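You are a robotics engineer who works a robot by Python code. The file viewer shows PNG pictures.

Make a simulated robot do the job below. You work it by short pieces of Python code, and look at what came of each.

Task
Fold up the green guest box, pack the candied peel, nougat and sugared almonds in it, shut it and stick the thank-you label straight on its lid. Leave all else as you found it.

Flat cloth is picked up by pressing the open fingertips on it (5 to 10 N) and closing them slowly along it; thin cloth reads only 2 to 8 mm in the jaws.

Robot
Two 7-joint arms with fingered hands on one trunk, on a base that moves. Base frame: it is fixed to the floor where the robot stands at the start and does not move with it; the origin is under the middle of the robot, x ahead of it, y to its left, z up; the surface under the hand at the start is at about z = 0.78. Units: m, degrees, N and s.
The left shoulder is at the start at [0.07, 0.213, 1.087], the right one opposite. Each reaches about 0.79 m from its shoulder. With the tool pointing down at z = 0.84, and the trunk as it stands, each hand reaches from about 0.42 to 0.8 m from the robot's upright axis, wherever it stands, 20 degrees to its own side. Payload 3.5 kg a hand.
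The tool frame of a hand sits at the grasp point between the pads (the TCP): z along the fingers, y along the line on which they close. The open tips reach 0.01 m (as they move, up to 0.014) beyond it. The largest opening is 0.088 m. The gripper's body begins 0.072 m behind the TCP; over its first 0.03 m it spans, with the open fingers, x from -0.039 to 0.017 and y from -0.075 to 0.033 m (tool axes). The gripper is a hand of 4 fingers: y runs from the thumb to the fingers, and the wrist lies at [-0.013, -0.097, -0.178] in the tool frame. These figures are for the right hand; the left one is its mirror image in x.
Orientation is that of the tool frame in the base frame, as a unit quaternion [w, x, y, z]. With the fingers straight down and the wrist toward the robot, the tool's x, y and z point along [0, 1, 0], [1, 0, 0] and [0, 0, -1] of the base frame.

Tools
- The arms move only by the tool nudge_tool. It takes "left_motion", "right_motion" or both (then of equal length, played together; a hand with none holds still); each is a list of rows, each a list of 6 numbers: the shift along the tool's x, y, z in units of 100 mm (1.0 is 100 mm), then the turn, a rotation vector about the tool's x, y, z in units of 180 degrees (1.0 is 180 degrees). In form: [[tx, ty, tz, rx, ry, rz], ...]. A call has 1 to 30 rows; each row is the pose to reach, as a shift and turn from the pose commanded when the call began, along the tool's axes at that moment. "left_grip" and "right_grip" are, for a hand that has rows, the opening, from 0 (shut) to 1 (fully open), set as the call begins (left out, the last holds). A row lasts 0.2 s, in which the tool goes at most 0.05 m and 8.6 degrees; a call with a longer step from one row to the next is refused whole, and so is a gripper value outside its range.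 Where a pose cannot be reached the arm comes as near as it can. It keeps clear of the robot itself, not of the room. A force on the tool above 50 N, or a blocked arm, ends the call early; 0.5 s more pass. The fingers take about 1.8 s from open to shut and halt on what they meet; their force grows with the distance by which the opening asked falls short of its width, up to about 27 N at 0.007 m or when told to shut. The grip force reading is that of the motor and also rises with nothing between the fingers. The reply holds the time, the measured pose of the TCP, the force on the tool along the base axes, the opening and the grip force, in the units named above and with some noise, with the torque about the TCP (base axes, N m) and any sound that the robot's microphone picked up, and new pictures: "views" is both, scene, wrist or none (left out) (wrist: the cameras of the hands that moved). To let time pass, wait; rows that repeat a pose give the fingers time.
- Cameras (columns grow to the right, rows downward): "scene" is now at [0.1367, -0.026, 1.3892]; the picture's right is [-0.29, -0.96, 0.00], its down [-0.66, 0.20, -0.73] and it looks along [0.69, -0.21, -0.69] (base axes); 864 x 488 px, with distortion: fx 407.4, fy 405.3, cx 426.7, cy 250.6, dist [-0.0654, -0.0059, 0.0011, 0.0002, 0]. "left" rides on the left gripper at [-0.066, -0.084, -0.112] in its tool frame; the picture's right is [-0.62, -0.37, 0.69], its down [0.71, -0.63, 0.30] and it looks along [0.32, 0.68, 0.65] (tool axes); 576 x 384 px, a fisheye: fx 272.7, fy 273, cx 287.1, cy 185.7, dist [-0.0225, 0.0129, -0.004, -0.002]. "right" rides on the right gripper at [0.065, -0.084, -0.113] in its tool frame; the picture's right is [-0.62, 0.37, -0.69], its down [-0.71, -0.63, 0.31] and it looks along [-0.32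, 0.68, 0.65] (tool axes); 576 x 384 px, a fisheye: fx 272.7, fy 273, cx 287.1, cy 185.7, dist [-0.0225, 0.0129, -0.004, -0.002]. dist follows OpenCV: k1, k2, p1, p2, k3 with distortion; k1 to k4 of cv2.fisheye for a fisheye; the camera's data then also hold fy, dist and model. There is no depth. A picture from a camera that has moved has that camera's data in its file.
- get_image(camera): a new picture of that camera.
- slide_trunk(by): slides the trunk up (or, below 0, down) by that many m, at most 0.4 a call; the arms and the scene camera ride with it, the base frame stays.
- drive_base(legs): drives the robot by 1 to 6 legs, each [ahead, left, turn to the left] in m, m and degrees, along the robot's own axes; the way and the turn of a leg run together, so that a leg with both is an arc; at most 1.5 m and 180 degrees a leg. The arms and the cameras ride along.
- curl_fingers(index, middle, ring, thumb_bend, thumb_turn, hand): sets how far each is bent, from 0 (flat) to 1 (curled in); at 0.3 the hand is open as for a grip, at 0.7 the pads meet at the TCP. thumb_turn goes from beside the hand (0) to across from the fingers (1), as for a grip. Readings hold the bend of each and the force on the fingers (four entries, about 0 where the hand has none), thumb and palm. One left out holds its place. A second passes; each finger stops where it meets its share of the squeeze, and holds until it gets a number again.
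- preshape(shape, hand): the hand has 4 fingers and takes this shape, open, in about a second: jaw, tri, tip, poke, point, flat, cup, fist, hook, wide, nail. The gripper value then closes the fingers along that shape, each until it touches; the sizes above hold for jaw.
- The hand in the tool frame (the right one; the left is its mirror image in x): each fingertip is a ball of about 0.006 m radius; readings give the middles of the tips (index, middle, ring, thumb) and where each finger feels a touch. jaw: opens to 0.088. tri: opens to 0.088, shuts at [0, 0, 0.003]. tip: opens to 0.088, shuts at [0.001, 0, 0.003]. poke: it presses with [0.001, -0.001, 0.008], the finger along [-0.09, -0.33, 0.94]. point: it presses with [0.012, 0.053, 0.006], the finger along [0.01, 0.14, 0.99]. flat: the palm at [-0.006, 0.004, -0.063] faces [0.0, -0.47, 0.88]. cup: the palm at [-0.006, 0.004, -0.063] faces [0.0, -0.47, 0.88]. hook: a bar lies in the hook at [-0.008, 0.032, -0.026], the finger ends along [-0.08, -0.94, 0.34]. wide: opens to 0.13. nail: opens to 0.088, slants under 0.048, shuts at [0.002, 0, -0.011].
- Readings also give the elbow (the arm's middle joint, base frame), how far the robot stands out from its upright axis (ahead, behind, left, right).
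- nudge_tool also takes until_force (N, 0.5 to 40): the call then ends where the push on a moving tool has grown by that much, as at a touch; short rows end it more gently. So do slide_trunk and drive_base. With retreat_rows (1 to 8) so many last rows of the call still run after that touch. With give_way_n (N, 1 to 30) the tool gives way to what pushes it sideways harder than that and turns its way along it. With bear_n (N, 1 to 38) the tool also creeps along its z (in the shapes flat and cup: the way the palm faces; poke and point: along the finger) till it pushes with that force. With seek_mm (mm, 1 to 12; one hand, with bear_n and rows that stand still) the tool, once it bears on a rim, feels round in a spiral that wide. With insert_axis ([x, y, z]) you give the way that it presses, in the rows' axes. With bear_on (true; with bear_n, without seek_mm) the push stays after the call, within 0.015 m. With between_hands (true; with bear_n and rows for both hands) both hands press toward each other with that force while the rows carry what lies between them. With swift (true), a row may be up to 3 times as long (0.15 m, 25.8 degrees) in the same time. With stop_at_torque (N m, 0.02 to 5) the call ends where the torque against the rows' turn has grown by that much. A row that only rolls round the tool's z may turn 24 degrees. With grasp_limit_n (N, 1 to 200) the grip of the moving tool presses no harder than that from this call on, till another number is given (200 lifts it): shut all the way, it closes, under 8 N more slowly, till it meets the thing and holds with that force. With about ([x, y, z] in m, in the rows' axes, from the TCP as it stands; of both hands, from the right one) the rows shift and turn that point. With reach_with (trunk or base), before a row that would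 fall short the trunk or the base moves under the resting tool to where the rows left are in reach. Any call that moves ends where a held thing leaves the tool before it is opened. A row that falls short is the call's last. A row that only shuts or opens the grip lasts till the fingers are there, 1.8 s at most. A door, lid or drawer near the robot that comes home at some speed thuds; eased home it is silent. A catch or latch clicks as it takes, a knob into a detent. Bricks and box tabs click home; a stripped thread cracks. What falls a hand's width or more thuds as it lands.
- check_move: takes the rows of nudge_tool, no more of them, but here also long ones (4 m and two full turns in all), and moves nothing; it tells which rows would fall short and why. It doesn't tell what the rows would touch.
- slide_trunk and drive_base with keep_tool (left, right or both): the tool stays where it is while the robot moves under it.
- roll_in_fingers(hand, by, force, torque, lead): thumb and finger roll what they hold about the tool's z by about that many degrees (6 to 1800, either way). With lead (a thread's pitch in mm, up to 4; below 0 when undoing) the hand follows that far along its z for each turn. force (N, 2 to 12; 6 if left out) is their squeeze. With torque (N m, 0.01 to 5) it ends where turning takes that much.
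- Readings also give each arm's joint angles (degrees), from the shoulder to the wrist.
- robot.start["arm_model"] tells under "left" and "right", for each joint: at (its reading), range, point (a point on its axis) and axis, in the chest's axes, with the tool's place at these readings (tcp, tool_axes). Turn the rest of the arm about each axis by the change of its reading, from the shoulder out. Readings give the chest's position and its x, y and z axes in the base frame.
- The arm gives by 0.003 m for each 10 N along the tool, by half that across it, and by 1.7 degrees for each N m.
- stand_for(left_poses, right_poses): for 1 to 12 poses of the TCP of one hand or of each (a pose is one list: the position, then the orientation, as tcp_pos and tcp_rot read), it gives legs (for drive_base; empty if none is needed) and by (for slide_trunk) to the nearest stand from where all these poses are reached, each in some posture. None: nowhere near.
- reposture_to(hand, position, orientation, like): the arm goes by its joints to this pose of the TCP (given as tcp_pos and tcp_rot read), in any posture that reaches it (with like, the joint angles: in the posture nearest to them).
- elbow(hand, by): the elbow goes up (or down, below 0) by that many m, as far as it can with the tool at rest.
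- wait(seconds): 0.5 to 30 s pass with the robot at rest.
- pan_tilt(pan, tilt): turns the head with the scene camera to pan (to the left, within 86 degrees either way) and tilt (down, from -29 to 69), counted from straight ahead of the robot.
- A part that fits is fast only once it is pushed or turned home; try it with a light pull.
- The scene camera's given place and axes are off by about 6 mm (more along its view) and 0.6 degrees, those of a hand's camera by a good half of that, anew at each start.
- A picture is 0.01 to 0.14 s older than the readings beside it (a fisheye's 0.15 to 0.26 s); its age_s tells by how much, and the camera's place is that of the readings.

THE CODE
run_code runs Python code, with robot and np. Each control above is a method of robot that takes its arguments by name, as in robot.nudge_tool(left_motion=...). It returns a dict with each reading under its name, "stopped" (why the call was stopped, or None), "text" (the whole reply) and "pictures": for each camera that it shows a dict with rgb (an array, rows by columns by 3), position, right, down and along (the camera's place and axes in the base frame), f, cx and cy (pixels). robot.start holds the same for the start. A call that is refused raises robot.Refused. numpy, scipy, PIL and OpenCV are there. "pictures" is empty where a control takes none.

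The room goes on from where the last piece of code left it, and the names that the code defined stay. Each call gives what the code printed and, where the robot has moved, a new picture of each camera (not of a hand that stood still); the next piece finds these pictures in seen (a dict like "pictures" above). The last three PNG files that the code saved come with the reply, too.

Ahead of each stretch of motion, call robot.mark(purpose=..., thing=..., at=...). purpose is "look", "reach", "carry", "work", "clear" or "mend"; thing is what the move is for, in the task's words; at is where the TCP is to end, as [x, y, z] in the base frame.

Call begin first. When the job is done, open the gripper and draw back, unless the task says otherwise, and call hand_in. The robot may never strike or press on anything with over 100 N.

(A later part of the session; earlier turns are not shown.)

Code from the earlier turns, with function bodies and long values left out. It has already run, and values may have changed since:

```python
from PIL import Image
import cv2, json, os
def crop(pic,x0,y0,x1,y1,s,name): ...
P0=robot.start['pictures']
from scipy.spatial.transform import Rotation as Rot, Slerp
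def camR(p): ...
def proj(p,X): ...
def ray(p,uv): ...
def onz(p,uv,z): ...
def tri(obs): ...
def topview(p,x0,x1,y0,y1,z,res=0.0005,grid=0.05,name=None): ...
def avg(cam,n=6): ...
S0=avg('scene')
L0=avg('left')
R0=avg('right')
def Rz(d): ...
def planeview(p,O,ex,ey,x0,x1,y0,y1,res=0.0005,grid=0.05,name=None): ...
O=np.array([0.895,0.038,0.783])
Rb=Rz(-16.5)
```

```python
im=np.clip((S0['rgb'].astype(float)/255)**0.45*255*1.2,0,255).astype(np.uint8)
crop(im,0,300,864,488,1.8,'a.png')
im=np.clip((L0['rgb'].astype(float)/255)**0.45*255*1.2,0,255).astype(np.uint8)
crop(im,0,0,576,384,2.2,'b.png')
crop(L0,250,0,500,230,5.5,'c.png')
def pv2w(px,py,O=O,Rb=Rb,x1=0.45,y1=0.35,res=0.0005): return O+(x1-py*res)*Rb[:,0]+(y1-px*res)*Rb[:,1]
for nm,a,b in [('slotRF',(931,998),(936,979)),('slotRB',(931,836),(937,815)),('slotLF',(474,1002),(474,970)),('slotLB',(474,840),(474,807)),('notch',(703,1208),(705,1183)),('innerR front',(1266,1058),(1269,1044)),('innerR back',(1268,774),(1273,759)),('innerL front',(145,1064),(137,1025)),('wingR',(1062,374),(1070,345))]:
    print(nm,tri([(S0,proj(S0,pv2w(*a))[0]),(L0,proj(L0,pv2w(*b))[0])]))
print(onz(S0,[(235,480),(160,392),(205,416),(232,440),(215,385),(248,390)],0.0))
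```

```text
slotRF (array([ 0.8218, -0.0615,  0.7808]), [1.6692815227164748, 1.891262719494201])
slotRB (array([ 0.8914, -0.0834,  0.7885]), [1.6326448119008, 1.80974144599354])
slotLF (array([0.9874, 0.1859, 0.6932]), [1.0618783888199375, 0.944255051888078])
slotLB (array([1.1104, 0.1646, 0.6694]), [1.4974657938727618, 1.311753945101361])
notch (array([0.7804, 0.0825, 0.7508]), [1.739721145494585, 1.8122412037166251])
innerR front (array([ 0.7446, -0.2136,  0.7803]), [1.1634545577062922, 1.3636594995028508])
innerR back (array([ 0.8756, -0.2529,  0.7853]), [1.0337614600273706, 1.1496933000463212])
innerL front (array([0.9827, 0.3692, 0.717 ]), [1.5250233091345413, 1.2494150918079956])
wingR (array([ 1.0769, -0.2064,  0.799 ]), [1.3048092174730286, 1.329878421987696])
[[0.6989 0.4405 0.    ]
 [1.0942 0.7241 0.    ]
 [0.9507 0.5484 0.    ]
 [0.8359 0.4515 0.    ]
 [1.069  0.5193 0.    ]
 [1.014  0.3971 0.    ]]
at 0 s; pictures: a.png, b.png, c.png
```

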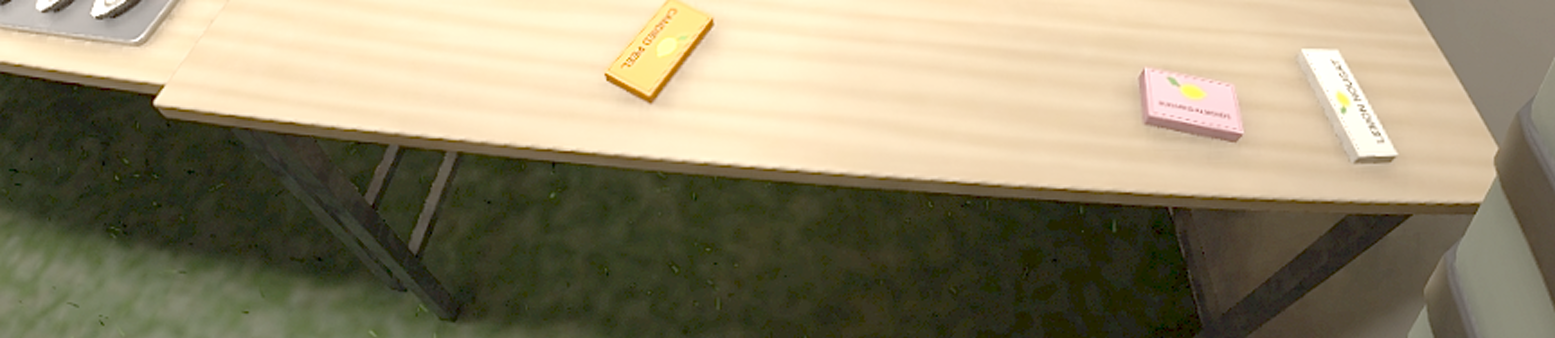

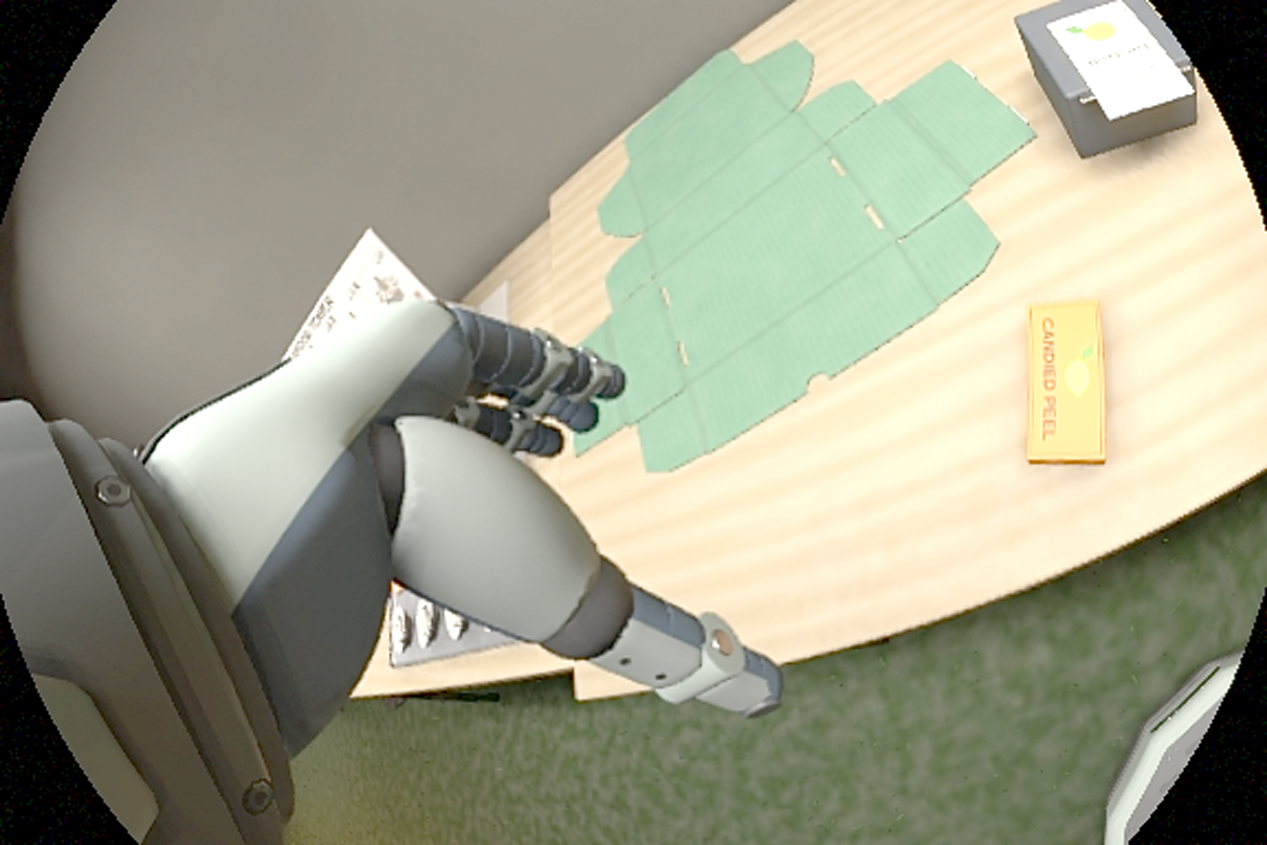

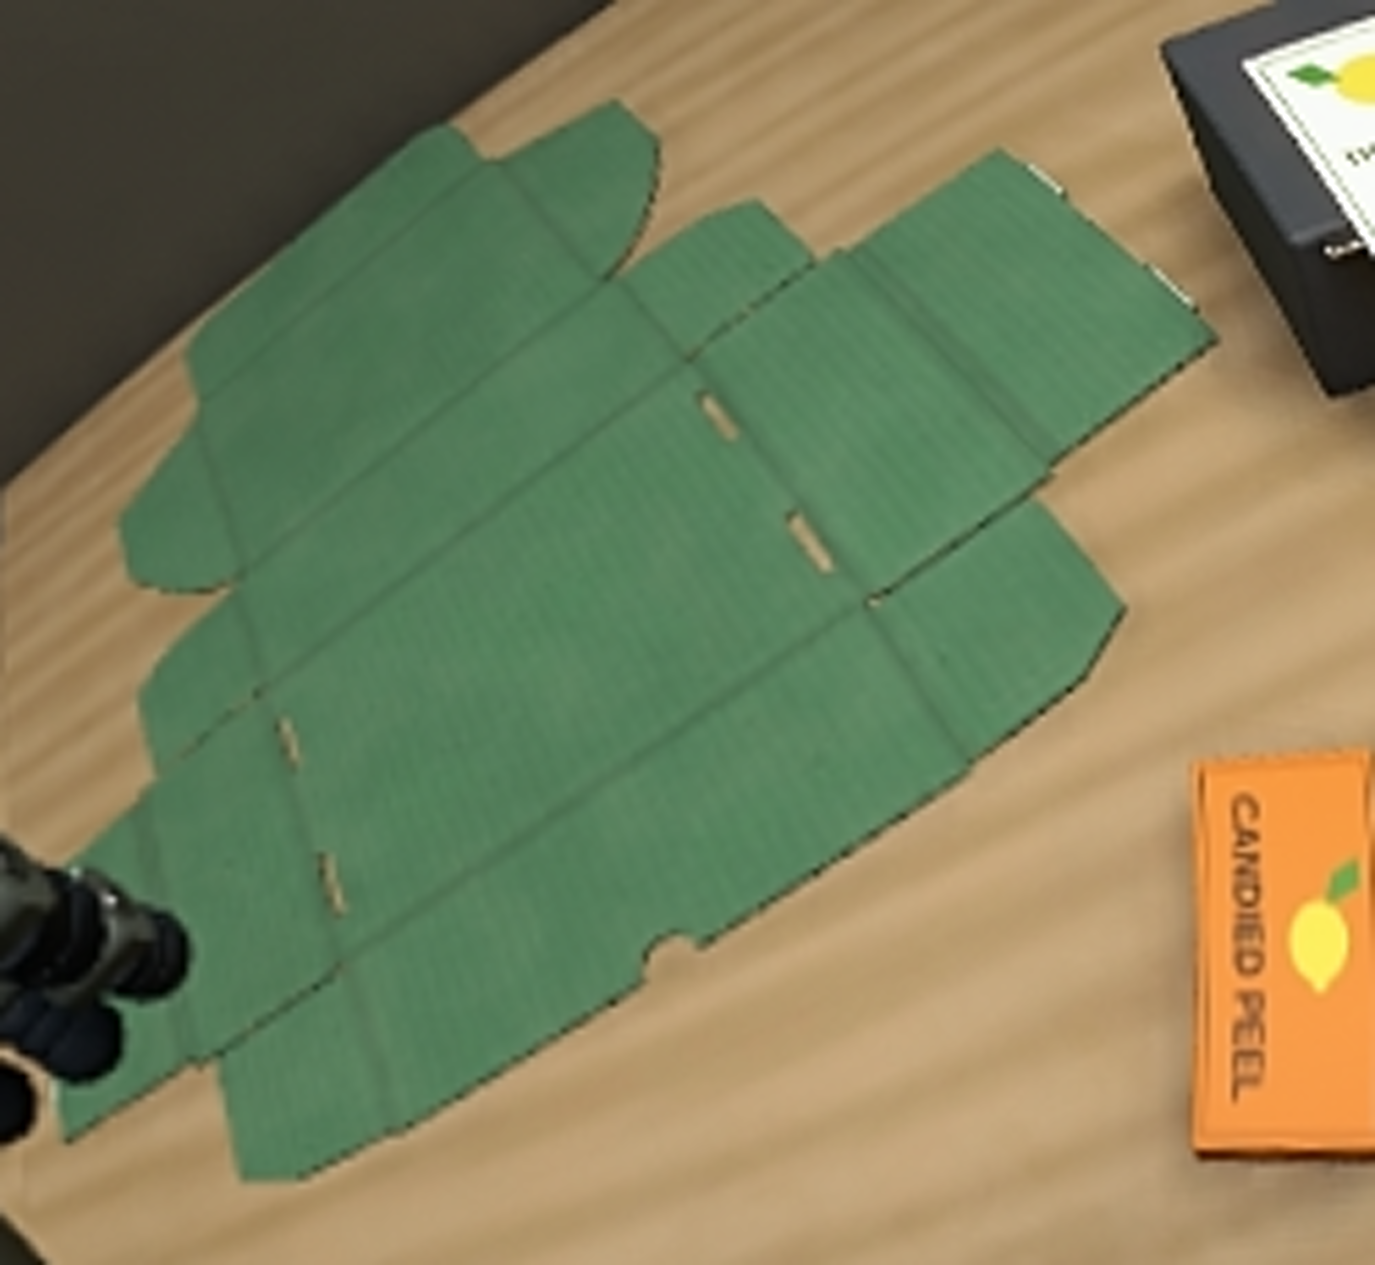

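```python
from scipy.optimize import least_squares
AM=robot.start['arm_model']
def q2R(q): return Rot.from_quat([q[1],q[2],q[3],q[0]]).as_matrix()
def R2q(R):
    q=Rot.from_matrix(R).as_quat();return [q[3],q[0],q[1],q[2]]
def rv(ax,deg): 
    ax=np.asarray(ax,float);return Rot.from_rotvec(ax/np.linalg.norm(ax)*np.radians(deg)).as_matrix()
def fk(h,q):
    m=AM[h];R=np.eye(3);t=np.zeros(3);pts=[]
    for i in range(7):
        p=np.array(m['point'][i]);Ri=rv(m['axis'][i],q[i]-m['at'][i])
        pts.append(R@p+t)
        t=R@(p-Ri@p)+t;R=R@Ri
    return R@np.array(m['tcp'])+t,R@np.array(m['tool_axes']).T,np.array(pts)
def ik(h,p,R,q0=None,w=0.002):
    m=AM[h];lo=np.array(m['range'])[:,0]+2;hi=np.array(m['range'])[:,1]-2
    if q0 is None: q0=np.array([120,20,26,90,26,-20,0]) if h=='left' else np.array([120,-20*-1,-26,90,-26,-20,0])
    q0=np.clip(q0,lo+.1,hi-.1)
    def f(q):
        pp,RR,_=fk(h,q)
        return np.r_[(pp-p)*100,Rot.from_matrix(RR@R.T).as_rotvec()*20,(q-q0)*w]
    s=least_squares(f,q0,bounds=(lo,hi));pp,RR,pts=fk(h,s.x)
    return s.x,np.linalg.norm(pp-p),np.degrees(Rot.from_matrix(RR@R.T).magnitude()),pts
RD=np.array([[0,1,0],[1,0,0],[0,0,-1.]])  # fingers down, wrist toward robot
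def ori(yaw=0,pitch=0,roll=0):
    # yaw: about up; pitch>0: fingers tilt toward tool +y (forward); roll>0: fingers tilt toward tool +x (left)
    return Rz(yaw)@RD@rv([1,0,0],-pitch)@rv([0,1,0],roll)
print(ori(0,30)[:,2],ori(0,0,30)[:,2])
for dz in (0,0.1,0.17):
  print('trunk',dz)
  for h,p,o in [('right',[0.45,-0.05,0.785],(30,25,0)),('right',[0.48,-0.19,0.785],(90,25,0)),('right',[0.6,-0.28,0.785],(90,25,0)),('right',[0.72,-0.19,0.785],(90,25,0)),('right',[0.6,-0.1,0.80],(90,0,0)),('right',[0.6,-0.1,0.80],(90,-25,0)),('right',[0.6,-0.1,0.80],(0,0,0)),('left',[0.6,0.05,0.79],(-45,0,0)),('right',[0.85,0,0.95],(20,30,0))]:
    q,e,a,pts=ik(h,np.array(p)-[0,0,1.087+dz],ori(*o))
    print(h,p,o,q.round(),round(e,3),round(a,1),'elbow',(pts[3]+[0,0,1.087+dz]).round(2))
```

```text
[ 0.5    0.    -0.866] [ 0.     0.5   -0.866]
trunk 0
right [0.45, -0.05, 0.785] (30, 25, 0) [111.  -7.  -3. 125. -60.  62. -64.] 0.0 0.0 elbow [ 0.35 -0.18  1.17]
right [0.48, -0.19, 0.785] (90, 25, 0) [ 97.  25.  -7.  65. -80. -33. -69.] 0.0 0.0 elbow [ 0.33 -0.34  1.09]
right [0.6, -0.28, 0.785] (90, 25, 0) [  74.   27.   62.   11.   -0.  -92. -117.] 0.014 4.0 elbow [ 0.33 -0.32  1.  ]
right [0.72, -0.19, 0.785] (90, 25, 0) [  77.   16.   63.   11.   -0.  -71. -111.] 0.056 15.9 elbow [ 0.35 -0.27  1.01]
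right [0.6, -0.1, 0.8] (90, 0, 0) [ 95.   7.   8.  37. -48. -51. -55.] 0.0 0.0 elbow [ 0.36 -0.24  1.09]
right [0.6, -0.1, 0.8] (90, -25, 0) [100.  -9. -10.  38. -41. -53. -47.] 0.0 0.0 elbow [ 0.36 -0.17  1.11]
right [0.6, -0.1, 0.8] (0, 0, 0) [122. -20.  -3.  89.  -1.   4.  20.] 0.0 0.0 elbow [ 0.32 -0.11  1.21]
left [0.6, 0.05, 0.79] (-45, 0, 0) [111.   5.  23.  77.  -3.  -9. -46.] 0.0 0.0 elbow [0.35 0.23 1.17]
right [0.85, 0, 0.95] (20, 30, 0) [ 91. -11.  18.  11.  -0.  -9. -20.] 0.041 4.9 elbow [ 0.36 -0.14  1.07]
trunk 0.1
right [0.45, -0.05, 0.785] (30, 25, 0) [ 92. -21. -16. 107. -59.  71. -46.] 0.0 0.0 elbow [ 0.35 -0.11  1.17]
right [0.48, -0.19, 0.785] (90, 25, 0) [ 72.  29.  17.  42. -72. -45. -71.] 0.0 0.0 elbow [ 0.31 -0.35  1.08]
right [0.6, -0.28, 0.785] (90, 25, 0) [  65.   26.   64.   11.   -0.  -82. -125.] 0.032 9.1 elbow [ 0.31 -0.32  1.06]
right [0.72, -0.19, 0.785] (90, 25, 0) [  69.   15.   65.   11.   -0.  -63. -119.] 0.075 20.1 elbow [ 0.33 -0.26  1.07]
right [0.6, -0.1, 0.8] (90, 0, 0) [ 77.   6.  27.  22. -23. -59. -81.] 0.0 0.0 elbow [ 0.35 -0.23  1.1 ]
right [0.6, -0.1, 0.8] (90, -25, 0) [ 83.  -8.  -1.  23. -22. -56. -63.] 0.0 0.0 elbow [ 0.35 -0.17  1.12]
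right [0.6, -0.1, 0.8] (0, 0, 0) [104. -19.  -4.  78.   4.  10.  20.] 0.0 0.0 elbow [ 0.35 -0.12  1.23]
left [0.6, 0.05, 0.79] (-45, 0, 0) [ 95.   2.  19.  64.  -8.  -6. -47.] 0.0 0.0 elbow [0.36 0.21 1.19]
right [0.85, 0, 0.95] (20, 30, 0) [ 82. -10.  30.  11.  -0.  -2. -34.] 0.057 4.6 elbow [ 0.35 -0.15  1.12]
trunk 0.17
right [0.45, -0.05, 0.785] (30, 25, 0) [ 80. -21. -17.  93. -42.  72. -31.] 0.0 0.0 elbow [ 0.34 -0.11  1.18]
right [0.48, -0.19, 0.785] (90, 25, 0) [ 56.  29.  52.  30. -39. -66. -98.] 0.0 0.0 elbow [ 0.28 -0.33  1.09]
right [0.6, -0.28, 0.785] (90, 25, 0) [  59.   24.   66.   11.   -0.  -74. -130.] 0.049 13.8 elbow [ 0.3  -0.31  1.1 ]
right [0.72, -0.19, 0.785] (90, 25, 0) [  63.   14.   66.   11.   -0.  -56. -124.] 0.094 23.7 elbow [ 0.32 -0.26  1.12]
right [0.6, -0.1, 0.8] (90, 0, 0) [  67.    2.   40.   11.   -0.  -59. -106.] 0.011 3.0 elbow [ 0.33 -0.2   1.12]
right [0.6, -0.1, 0.8] (90, -25, 0) [ 70.  -8.  10.  11.  -0. -55. -86.] 0.01 2.6 elbow [ 0.33 -0.16  1.13]
right [0.6, -0.1, 0.8] (0, 0, 0) [ 90. -17.  -6.  65.   6.  10.  18.] 0.0 0.0 elbow [ 0.35 -0.13  1.23]
left [0.6, 0.05, 0.79] (-45, 0, 0) [ 81.  -1.  16.  47. -12.  -8. -46.] 0.0 0.0 elbow [0.35 0.2  1.18]
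right [0.85, 0, 0.95] (20, 30, 0) [ 74.  -8.  59.  11.  -1.   2. -66.] 0.076 4.4 elbow [ 0.34 -0.15  1.16]
at 0 s; pictures: none, as the robot has not moved
```

```python
robot.mark(purpose="look",thing="green guest box",at=list(robot.start['left_tcp_pos']))
r=robot.pan_tilt(pan=0,tilt=58)
p=r['pictures']['scene'];print({k:v for k,v in p.items() if k!='rgb'})
im=np.clip((p['rgb'].astype(float)/255)**0.5*255*1.1,0,255).astype(np.uint8)
crop(im,0,0,864,488,1.6,'a.png')
print(onz(p,[(432,487)],0.78))
```

```text
{'position': array([ 0.1254, -0.0006,  1.3685]), 'right': array([ 0.0008, -1.    , -0.0005]), 'down': array([-0.8501, -0.0004, -0.5266]), 'along': array([ 0.5266,  0.0009, -0.8501]), 'f': 407.4, 'cx': 426.7, 'cy': 250.6, 'fy': 405.3, 'dist': array([-0.0654, -0.0059,  0.0011,  0.0002,  0.    ]), 'model': 'radial', 'age_s': 0.046}
[[ 0.1353 -0.007   0.78  ]]
at 1 s; pictures: scene, a.png
```

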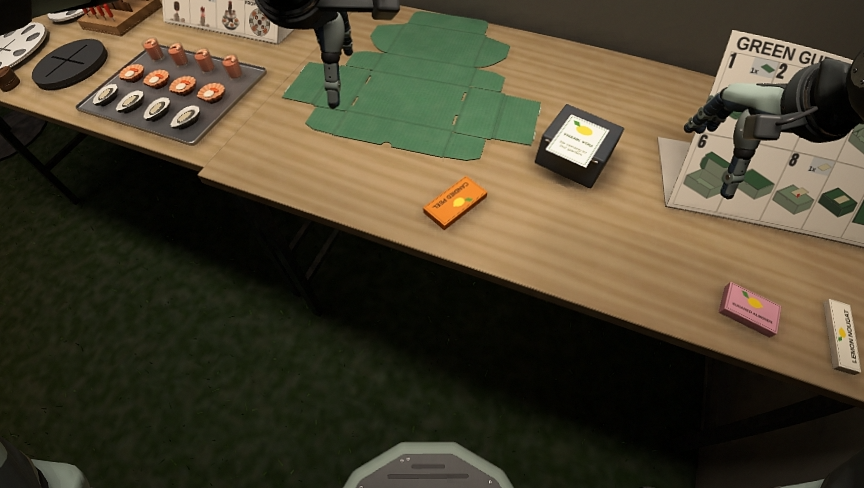

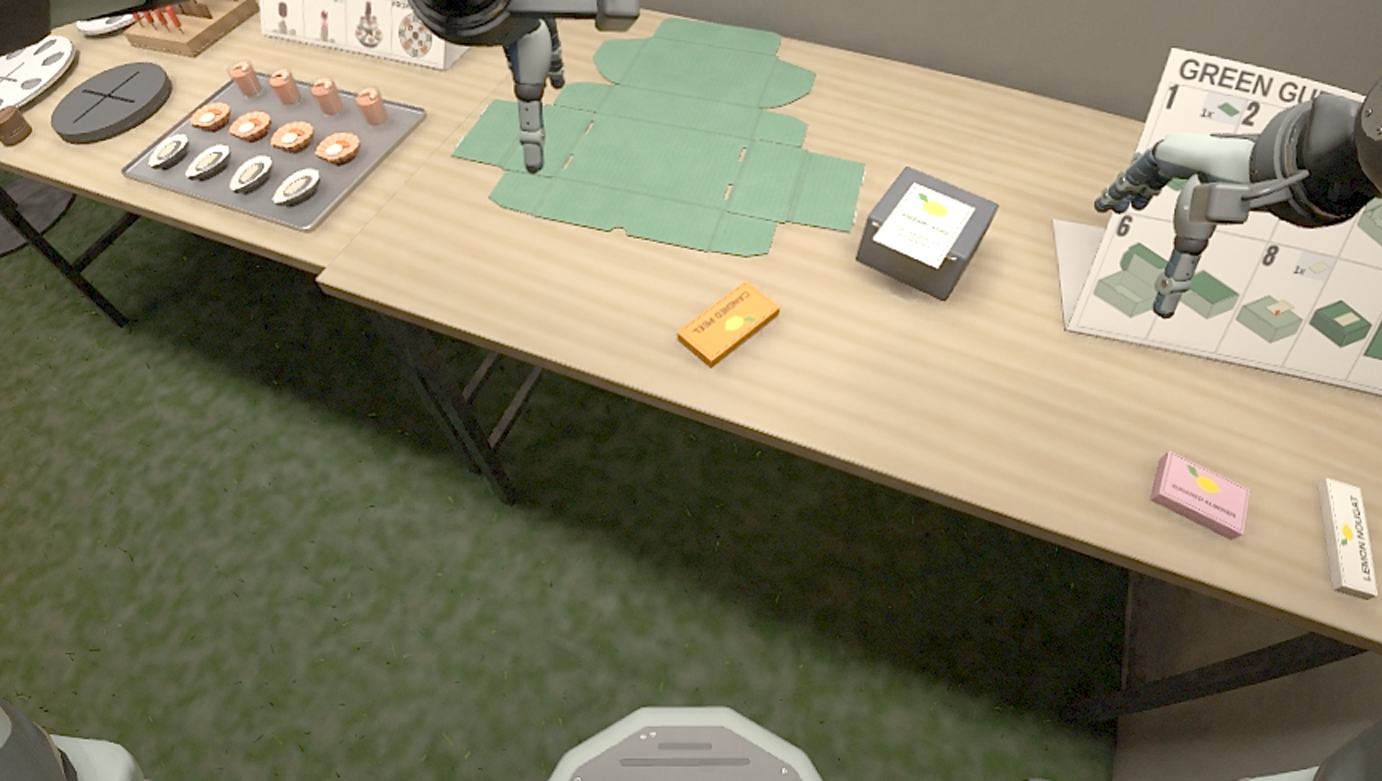

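```python
S1=avg('scene',4)
def arc(cur,goal):
    x,y,h=cur;th=goal[2]-h
    d=Rz(-h-th/2)[:2,:2]@np.array([goal[0]-x,goal[1]-y])/np.sinc(np.radians(th)/2/np.pi)
    return [float(d[0]),float(d[1]),float(th)]
leg=arc(r['robot x, y, heading'],[0.358,0.200,-16.7]);print(leg)
robot.mark(purpose="reach",thing="green guest box",at=[0.917,0.133,1.079])
r=robot.drive_base(legs=[leg]);print(r['text'])
```

```text
[0.3269756376751471, 0.25116118447616986, -16.599999999999998]
time_s: 4.2
left_tcp_pos: [0.924, 0.1325, 1.0782]
left_tcp_rot: [-0.001, 0.801, 0.598, -0.001]
left_ft_force: [0.4, -0.1, -0.1]
left_ft_torque: [-0.02, 0.01, -0.01]
left_grip_width: 0.0874
left_gripper_force: 0.0
left_shape: jaw
left_bend: [0.3, 0.3, 0.3, 0.3, 0.97]
left_finger forces: [0.0, 0.0, 0.0, 0.0, 0.0, 0.0]
left_fingertips: [[-0.005, 0.0489, 0.0013], [0.0093, 0.0498, 0.0033], [0.0236, 0.0499, 0.0001], [-0.0002, -0.0499, 0.0014]]
left_joint angles: [159.2, 2.1, 26.5, 96.3, 26.2, -26.5, 0.7]
left_elbow: [0.6135, 0.3414, 1.3576]
right_tcp_pos: [0.7071, -0.2401, 1.0446]
right_tcp_rot: [-0.002, 0.801, 0.598, -0.001]
right_ft_force: [0.4, 1.0, 0.3]
right_ft_torque: [0.02, 0.01, 0.0]
right_grip_width: 0.0875
right_gripper_force: 0.0
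right_shape: jaw
right_bend: [0.3, 0.3, 0.3, 0.3, 0.97]
right_finger forces: [0.1, 0.0, 0.0, 0.1, 0.0, 0.0]
right_fingertips: [[0.0052, 0.0488, 0.002], [-0.0091, 0.0499, 0.003], [-0.023, 0.0498, 0.0002], [-0.0002, -0.0495, 0.0009]]
right_joint angles: [169.9, -6.0, -35.9, 121.3, -30.7, -16.9, -12.9]
right_elbow: [0.449, -0.0343, 1.3697]
trunk travel left (down, up): [-0.65, 0.19]
robot x, y, heading: [0.368, 0.1952, -16.7]
stands out: [0.618, 0.265, 0.275, 0.375]
chest position: [0.3668, 0.1947, 1.0868]
chest axes: [[0.9585, -0.2851, -0.0032], [0.2851, 0.9585, 0.0001], [0.0031, -0.001, 1.0]]
head pan, tilt: [0.1, 58.1]
at 4 s; pictures: scene, right, left
```

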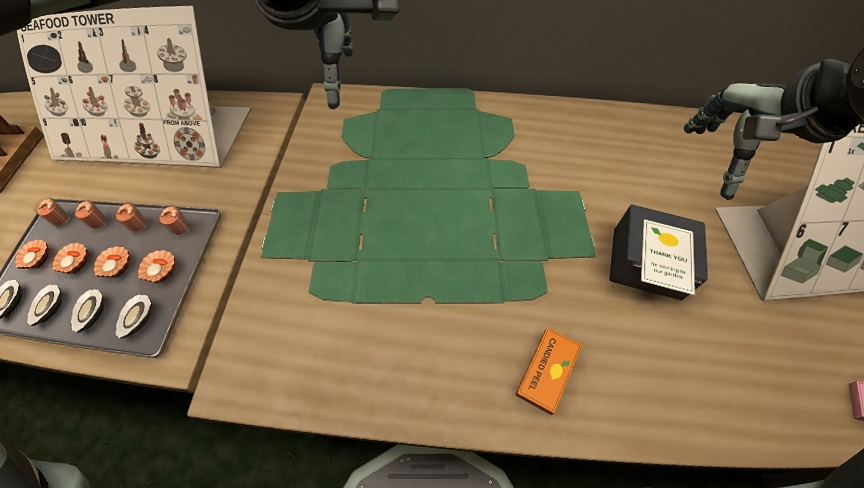

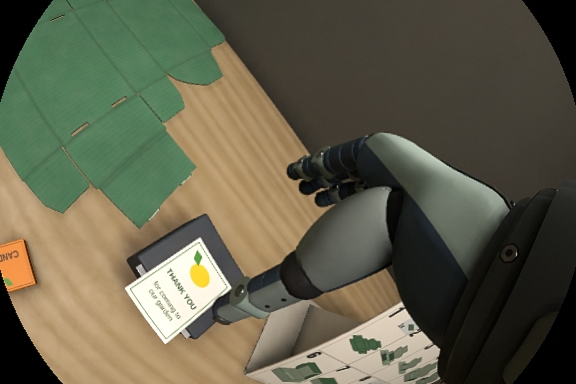

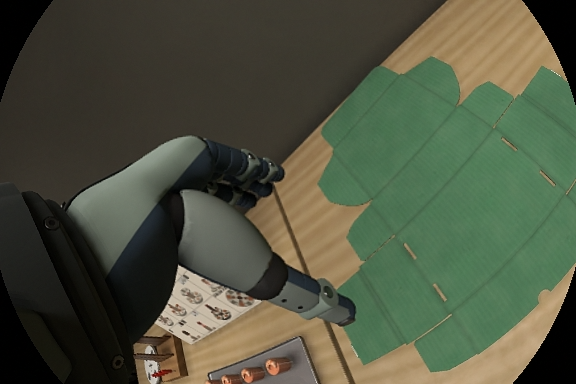

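```python
rA=r
S2=avg('scene',8);L2=avg('left',8);R2=avg('right',8)
crop(S2,250,75,620,320,4,'a.png')
crop(R2,230,280,460,384,6,'b.png')
crop(R2,0,0,260,360,3.5,'c.png')
```

```text
at 4 s; pictures: a.png, b.png, c.png
```

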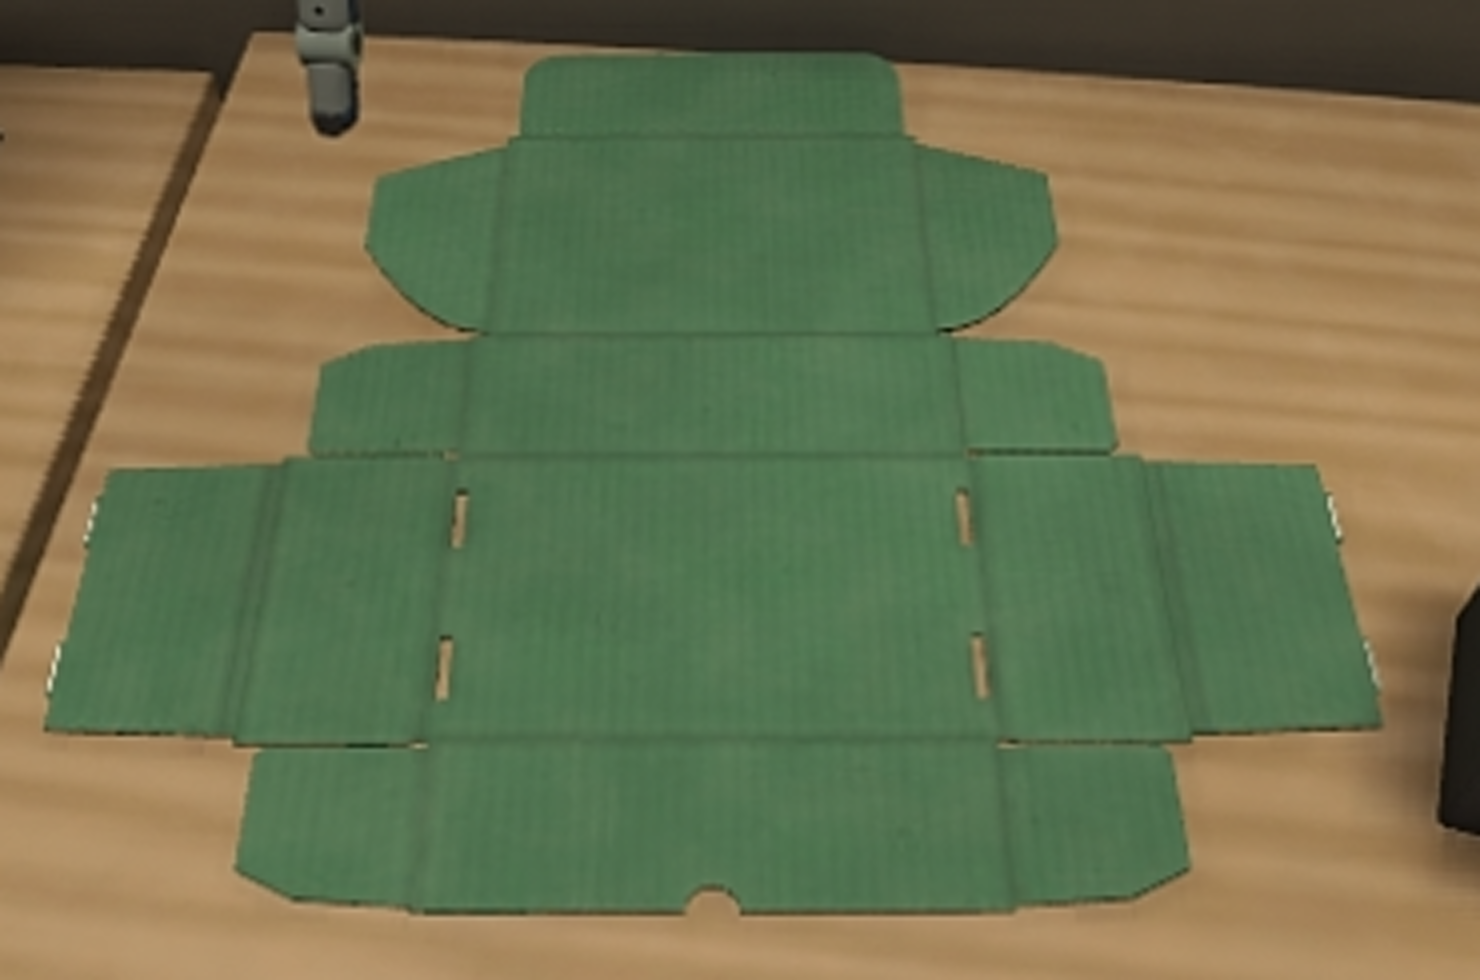

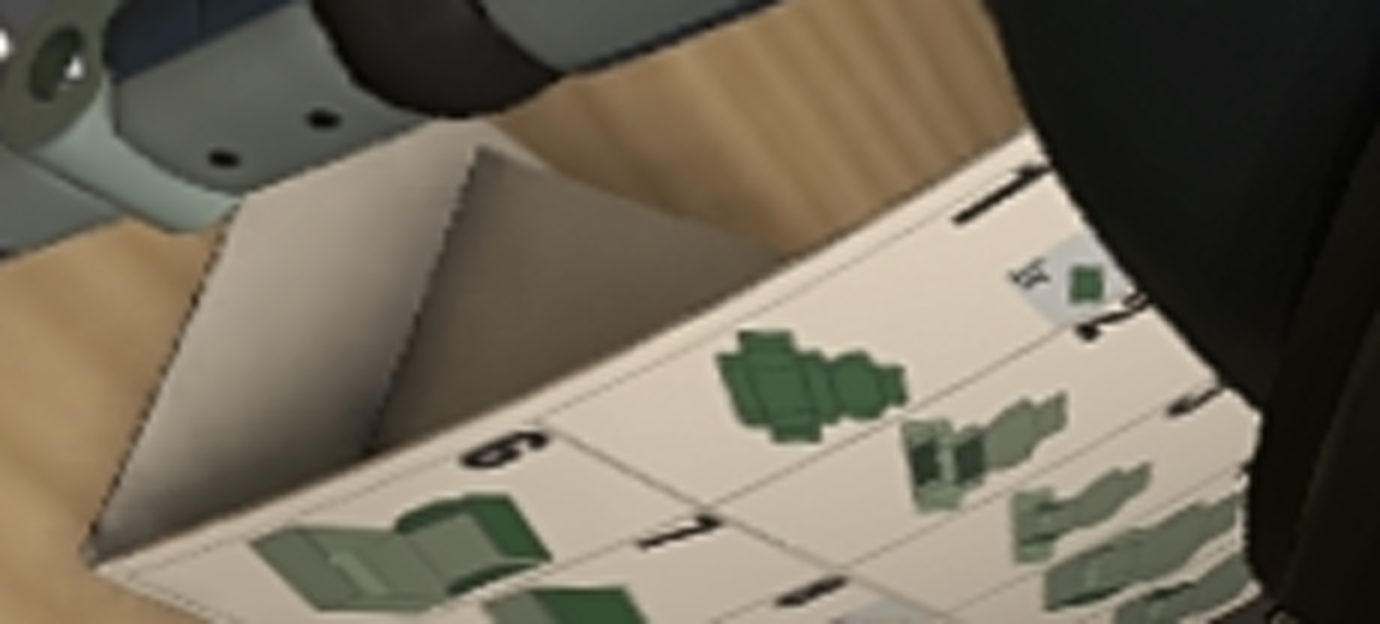

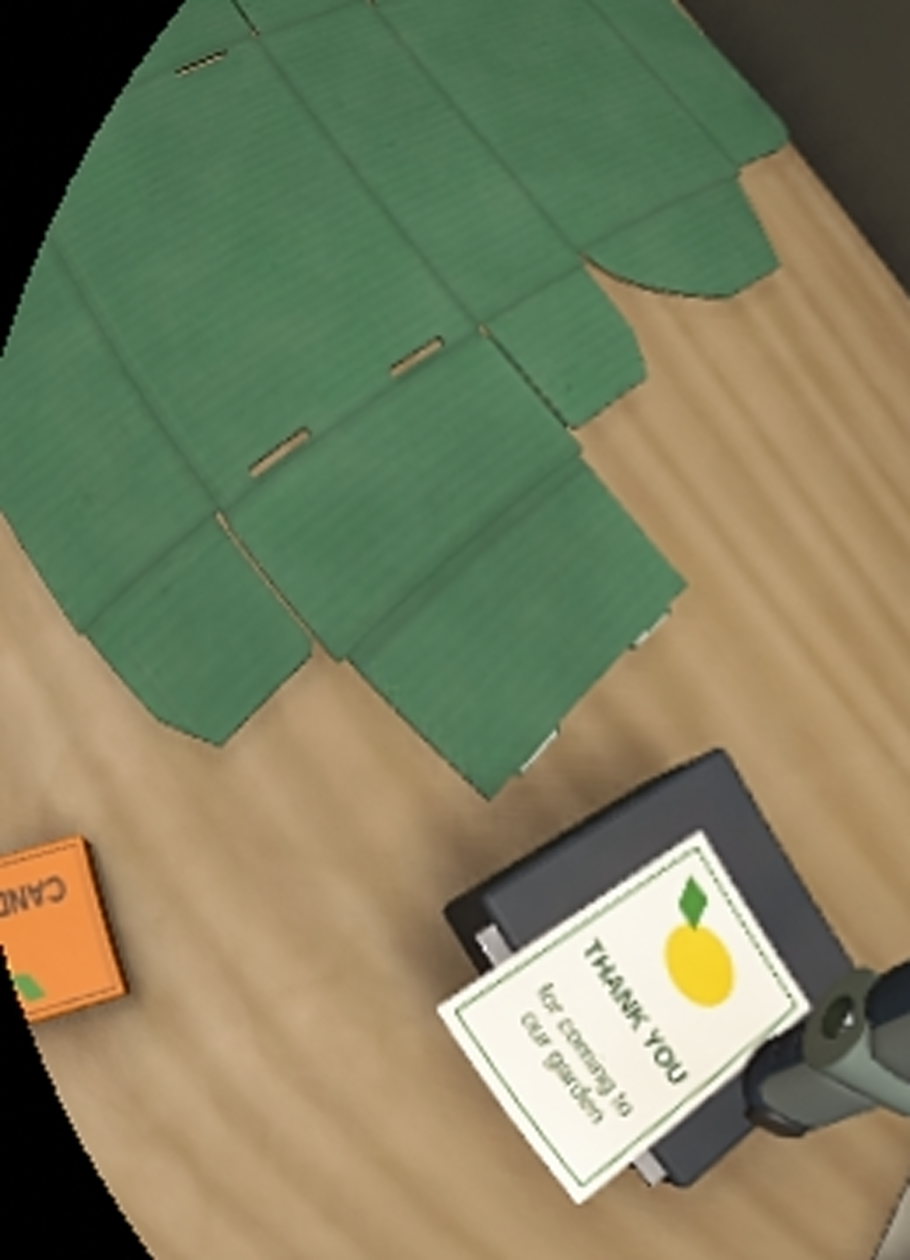

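```python
# card plane
cl,_=tri([(S0,(560,281.5)),(S2,(765,299)),(R2,(245.5,373.5))]);print(cl,_)
tl,_=tri([(S0,(565.5,126.5)),(S1,(733,30))]);print(tl,_)
cr=onz(S0,[(751,271)],cl[2])[0];print(cr)
ey=(cl-cr)/np.linalg.norm(cl-cr)
# lean: top-left lies in the plane through cl across ey
d=ray(S0,(565.5,126.5))[0];t=((cl-S0['position'])@ey)/(d@ey);tl=S0['position']+t*d;print(tl)
ex=(tl-cl)/np.linalg.norm(tl-cl)
a=planeview(R2,cl,ex,ey,0,0.33,-0.45,0.0,0.0005,grid=0);b=planeview(S0,cl,ex,ey,0,0.33,-0.45,0.0,0.0005,grid=0)
Image.fromarray(np.vstack([a,b])).save('a.png')
O=np.array([0.893,0.040,0.782]);Rb=Rz(-16.7)
planeview(S2,O,Rb[:,0],Rb[:,1],-0.2,0.45,-0.35,0.35,0.0005,name='b.png')
planeview(L2,O,Rb[:,0],Rb[:,1],-0.2,0.45,-0.35,0.35,0.0005,name='c.png')
```

```text
[ 0.5859 -0.4458  0.7824] [0.6631223179956287, 4.9990901412996465, 3.6681639851672823]
[ 0.67   -0.4299  1.0816] [0.08891208621684708, 0.10484331574652463]
[ 0.4859 -0.8647  0.7824]
[ 0.7392 -0.4824  1.0416]
at 4 s; pictures: a.png, b.png, c.png
```

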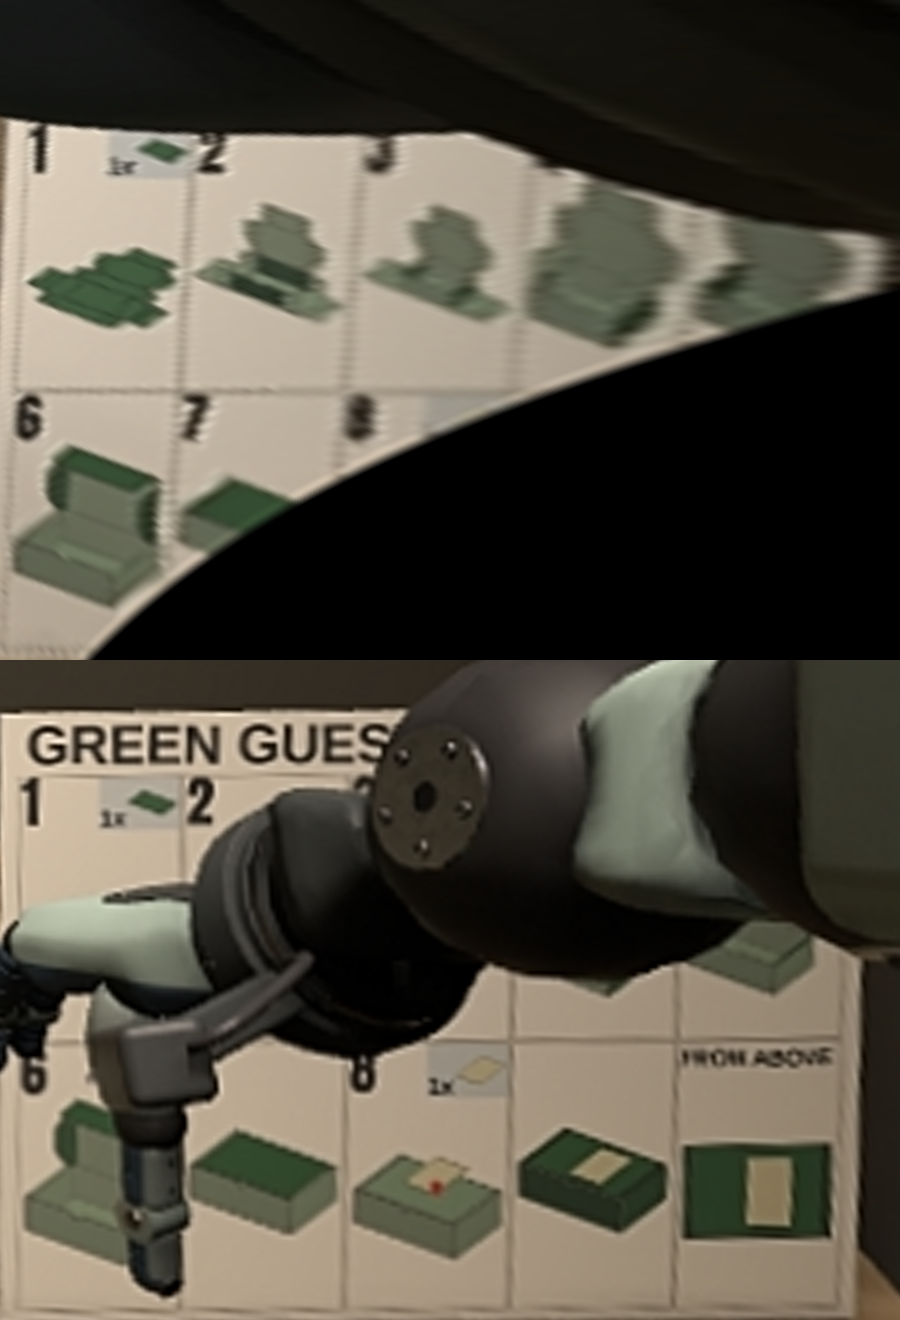

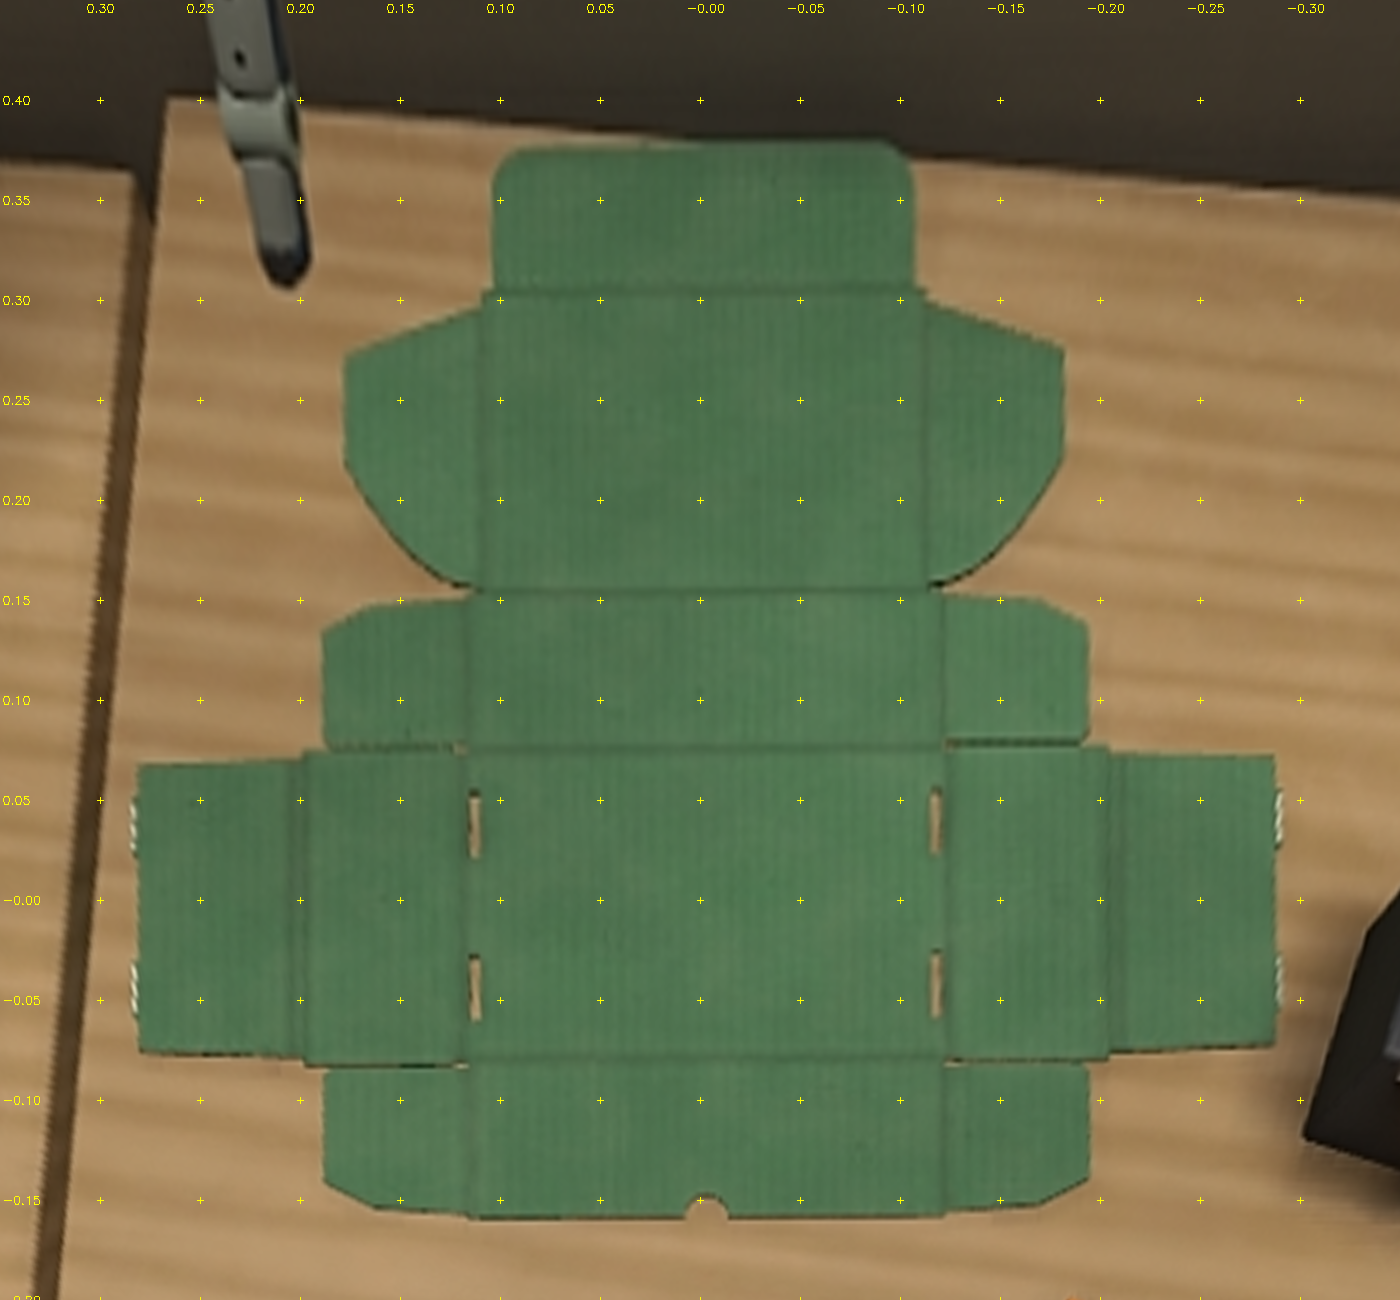

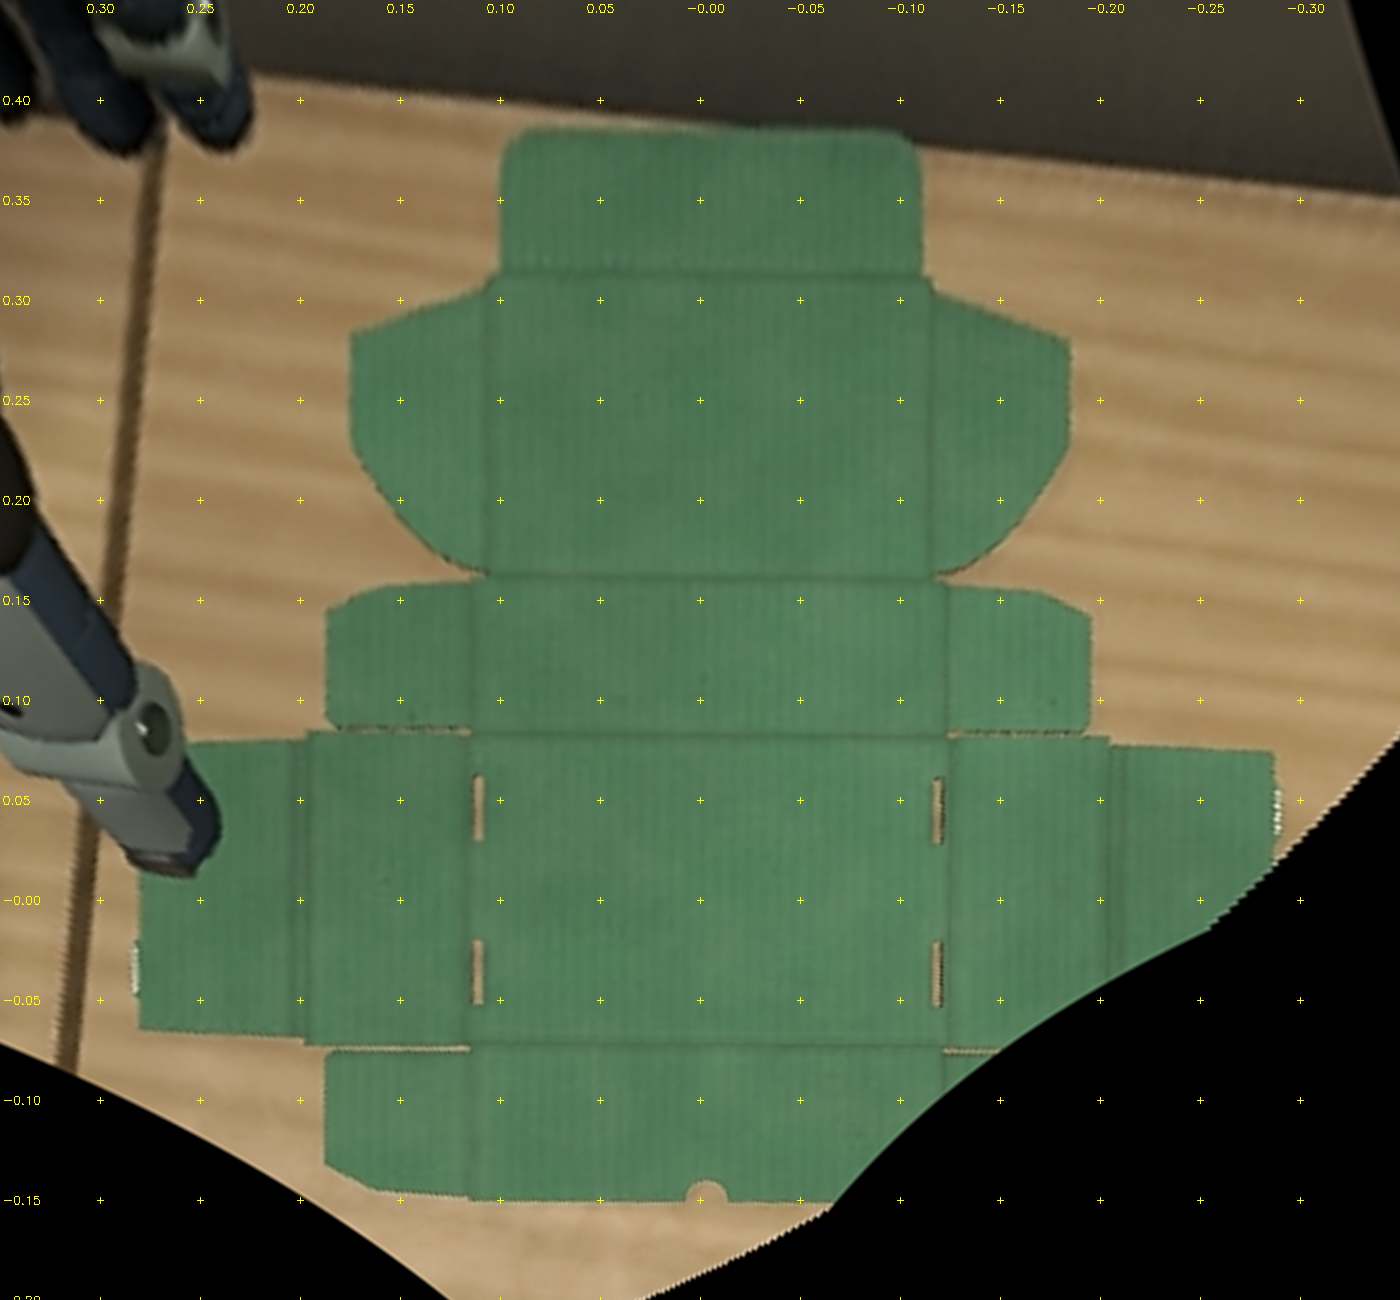

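```python
feat_px=[(474,822),(475,988),(936,820),(937,984),(706,1196),(139,765),(140,1051),(1275,756),(1275,1045),(323,1181),(1089,1180),(322,633),(1089,625),(344,357),(1065,347),(344,465),(1064,457),(484,586),(930,584),(1110,748),(1110,1055),(303,752),(303,1062)]
def gimg(im):
    f=im.astype(np.float32);g=(f[...,1]-f[...,0])/(f.sum(2)+30)
    return cv2.GaussianBlur(g,(0,0),2)
def rect(p): return gimg(planeview(p,O,Rb[:,0],Rb[:,1],-0.2,0.45,-0.35,0.35,0.0005,grid=0))
ref=rect(S2);views={'S0':S0,'S1':S1,'L0':L0,'R0':R0,'S2':S2,'L2':L2,'R2':R2}
obs=[]
for nm,p in views.items():
    g=rect(p);n=0
    for i,(x,y) in enumerate(feat_px):
        h=42;s=45
        T=ref[y-h:y+h,x-h:x+h];W=g[max(0,y-h-s):y+h+s,max(0,x-h-s):x+h+s]
        m=cv2.matchTemplate(W,T,cv2.TM_CCOEFF_NORMED);_,mx,_,loc=cv2.minMaxLoc(m)
        if mx<0.88: continue
        px=max(0,x-h-s)+loc[0]+h;py=max(0,y-h-s)+loc[1]+h
        obs.append((nm,i,proj(p,pv2w(px,py,O,Rb))[0]));n+=1
    print(nm,n)
# fingertips as seen
def tipsW(r,h): return np.array(r[h+'_tcp_pos'])+np.array(r[h+'_fingertips'])@q2R(r[h+'_tcp_rot']).T
def show(p,pts,box,s,name,col=(255,0,0)):
    x0,y0,x1,y1=box;c=cv2.resize(p['rgb'][y0:y1,x0:x1],None,fx=s,fy=s,interpolation=cv2.INTER_CUBIC)
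    c=np.clip((c/255.)**0.7*255,0,255).astype(np.uint8)
    for u in proj(p,pts): cv2.drawMarker(c,(int((u[0]-x0+.5)*s),int((u[1]-y0+.5)*s)),col,cv2.MARKER_CROSS,9,1)
    if name: Image.fromarray(c).save(name)
    return c
a=show(S2,tipsW(rA,'left'),(300,10,380,120),7,None);b=show(S2,tipsW(rA,'right'),(670,100,770,210),7,None)
Image.fromarray(np.hstack([a,b])).save('a.png')
show(L2,tipsW(rA,'left'),(180,130,380,340),5,'b.png');show(R2,tipsW(rA,'right'),(200,130,400,340),5,'c.png')
```

```text
S0 22
S1 22
L0 22
R0 12
S2 23
L2 20
R2 15
at 4 s; pictures: a.png, b.png, c.png
```

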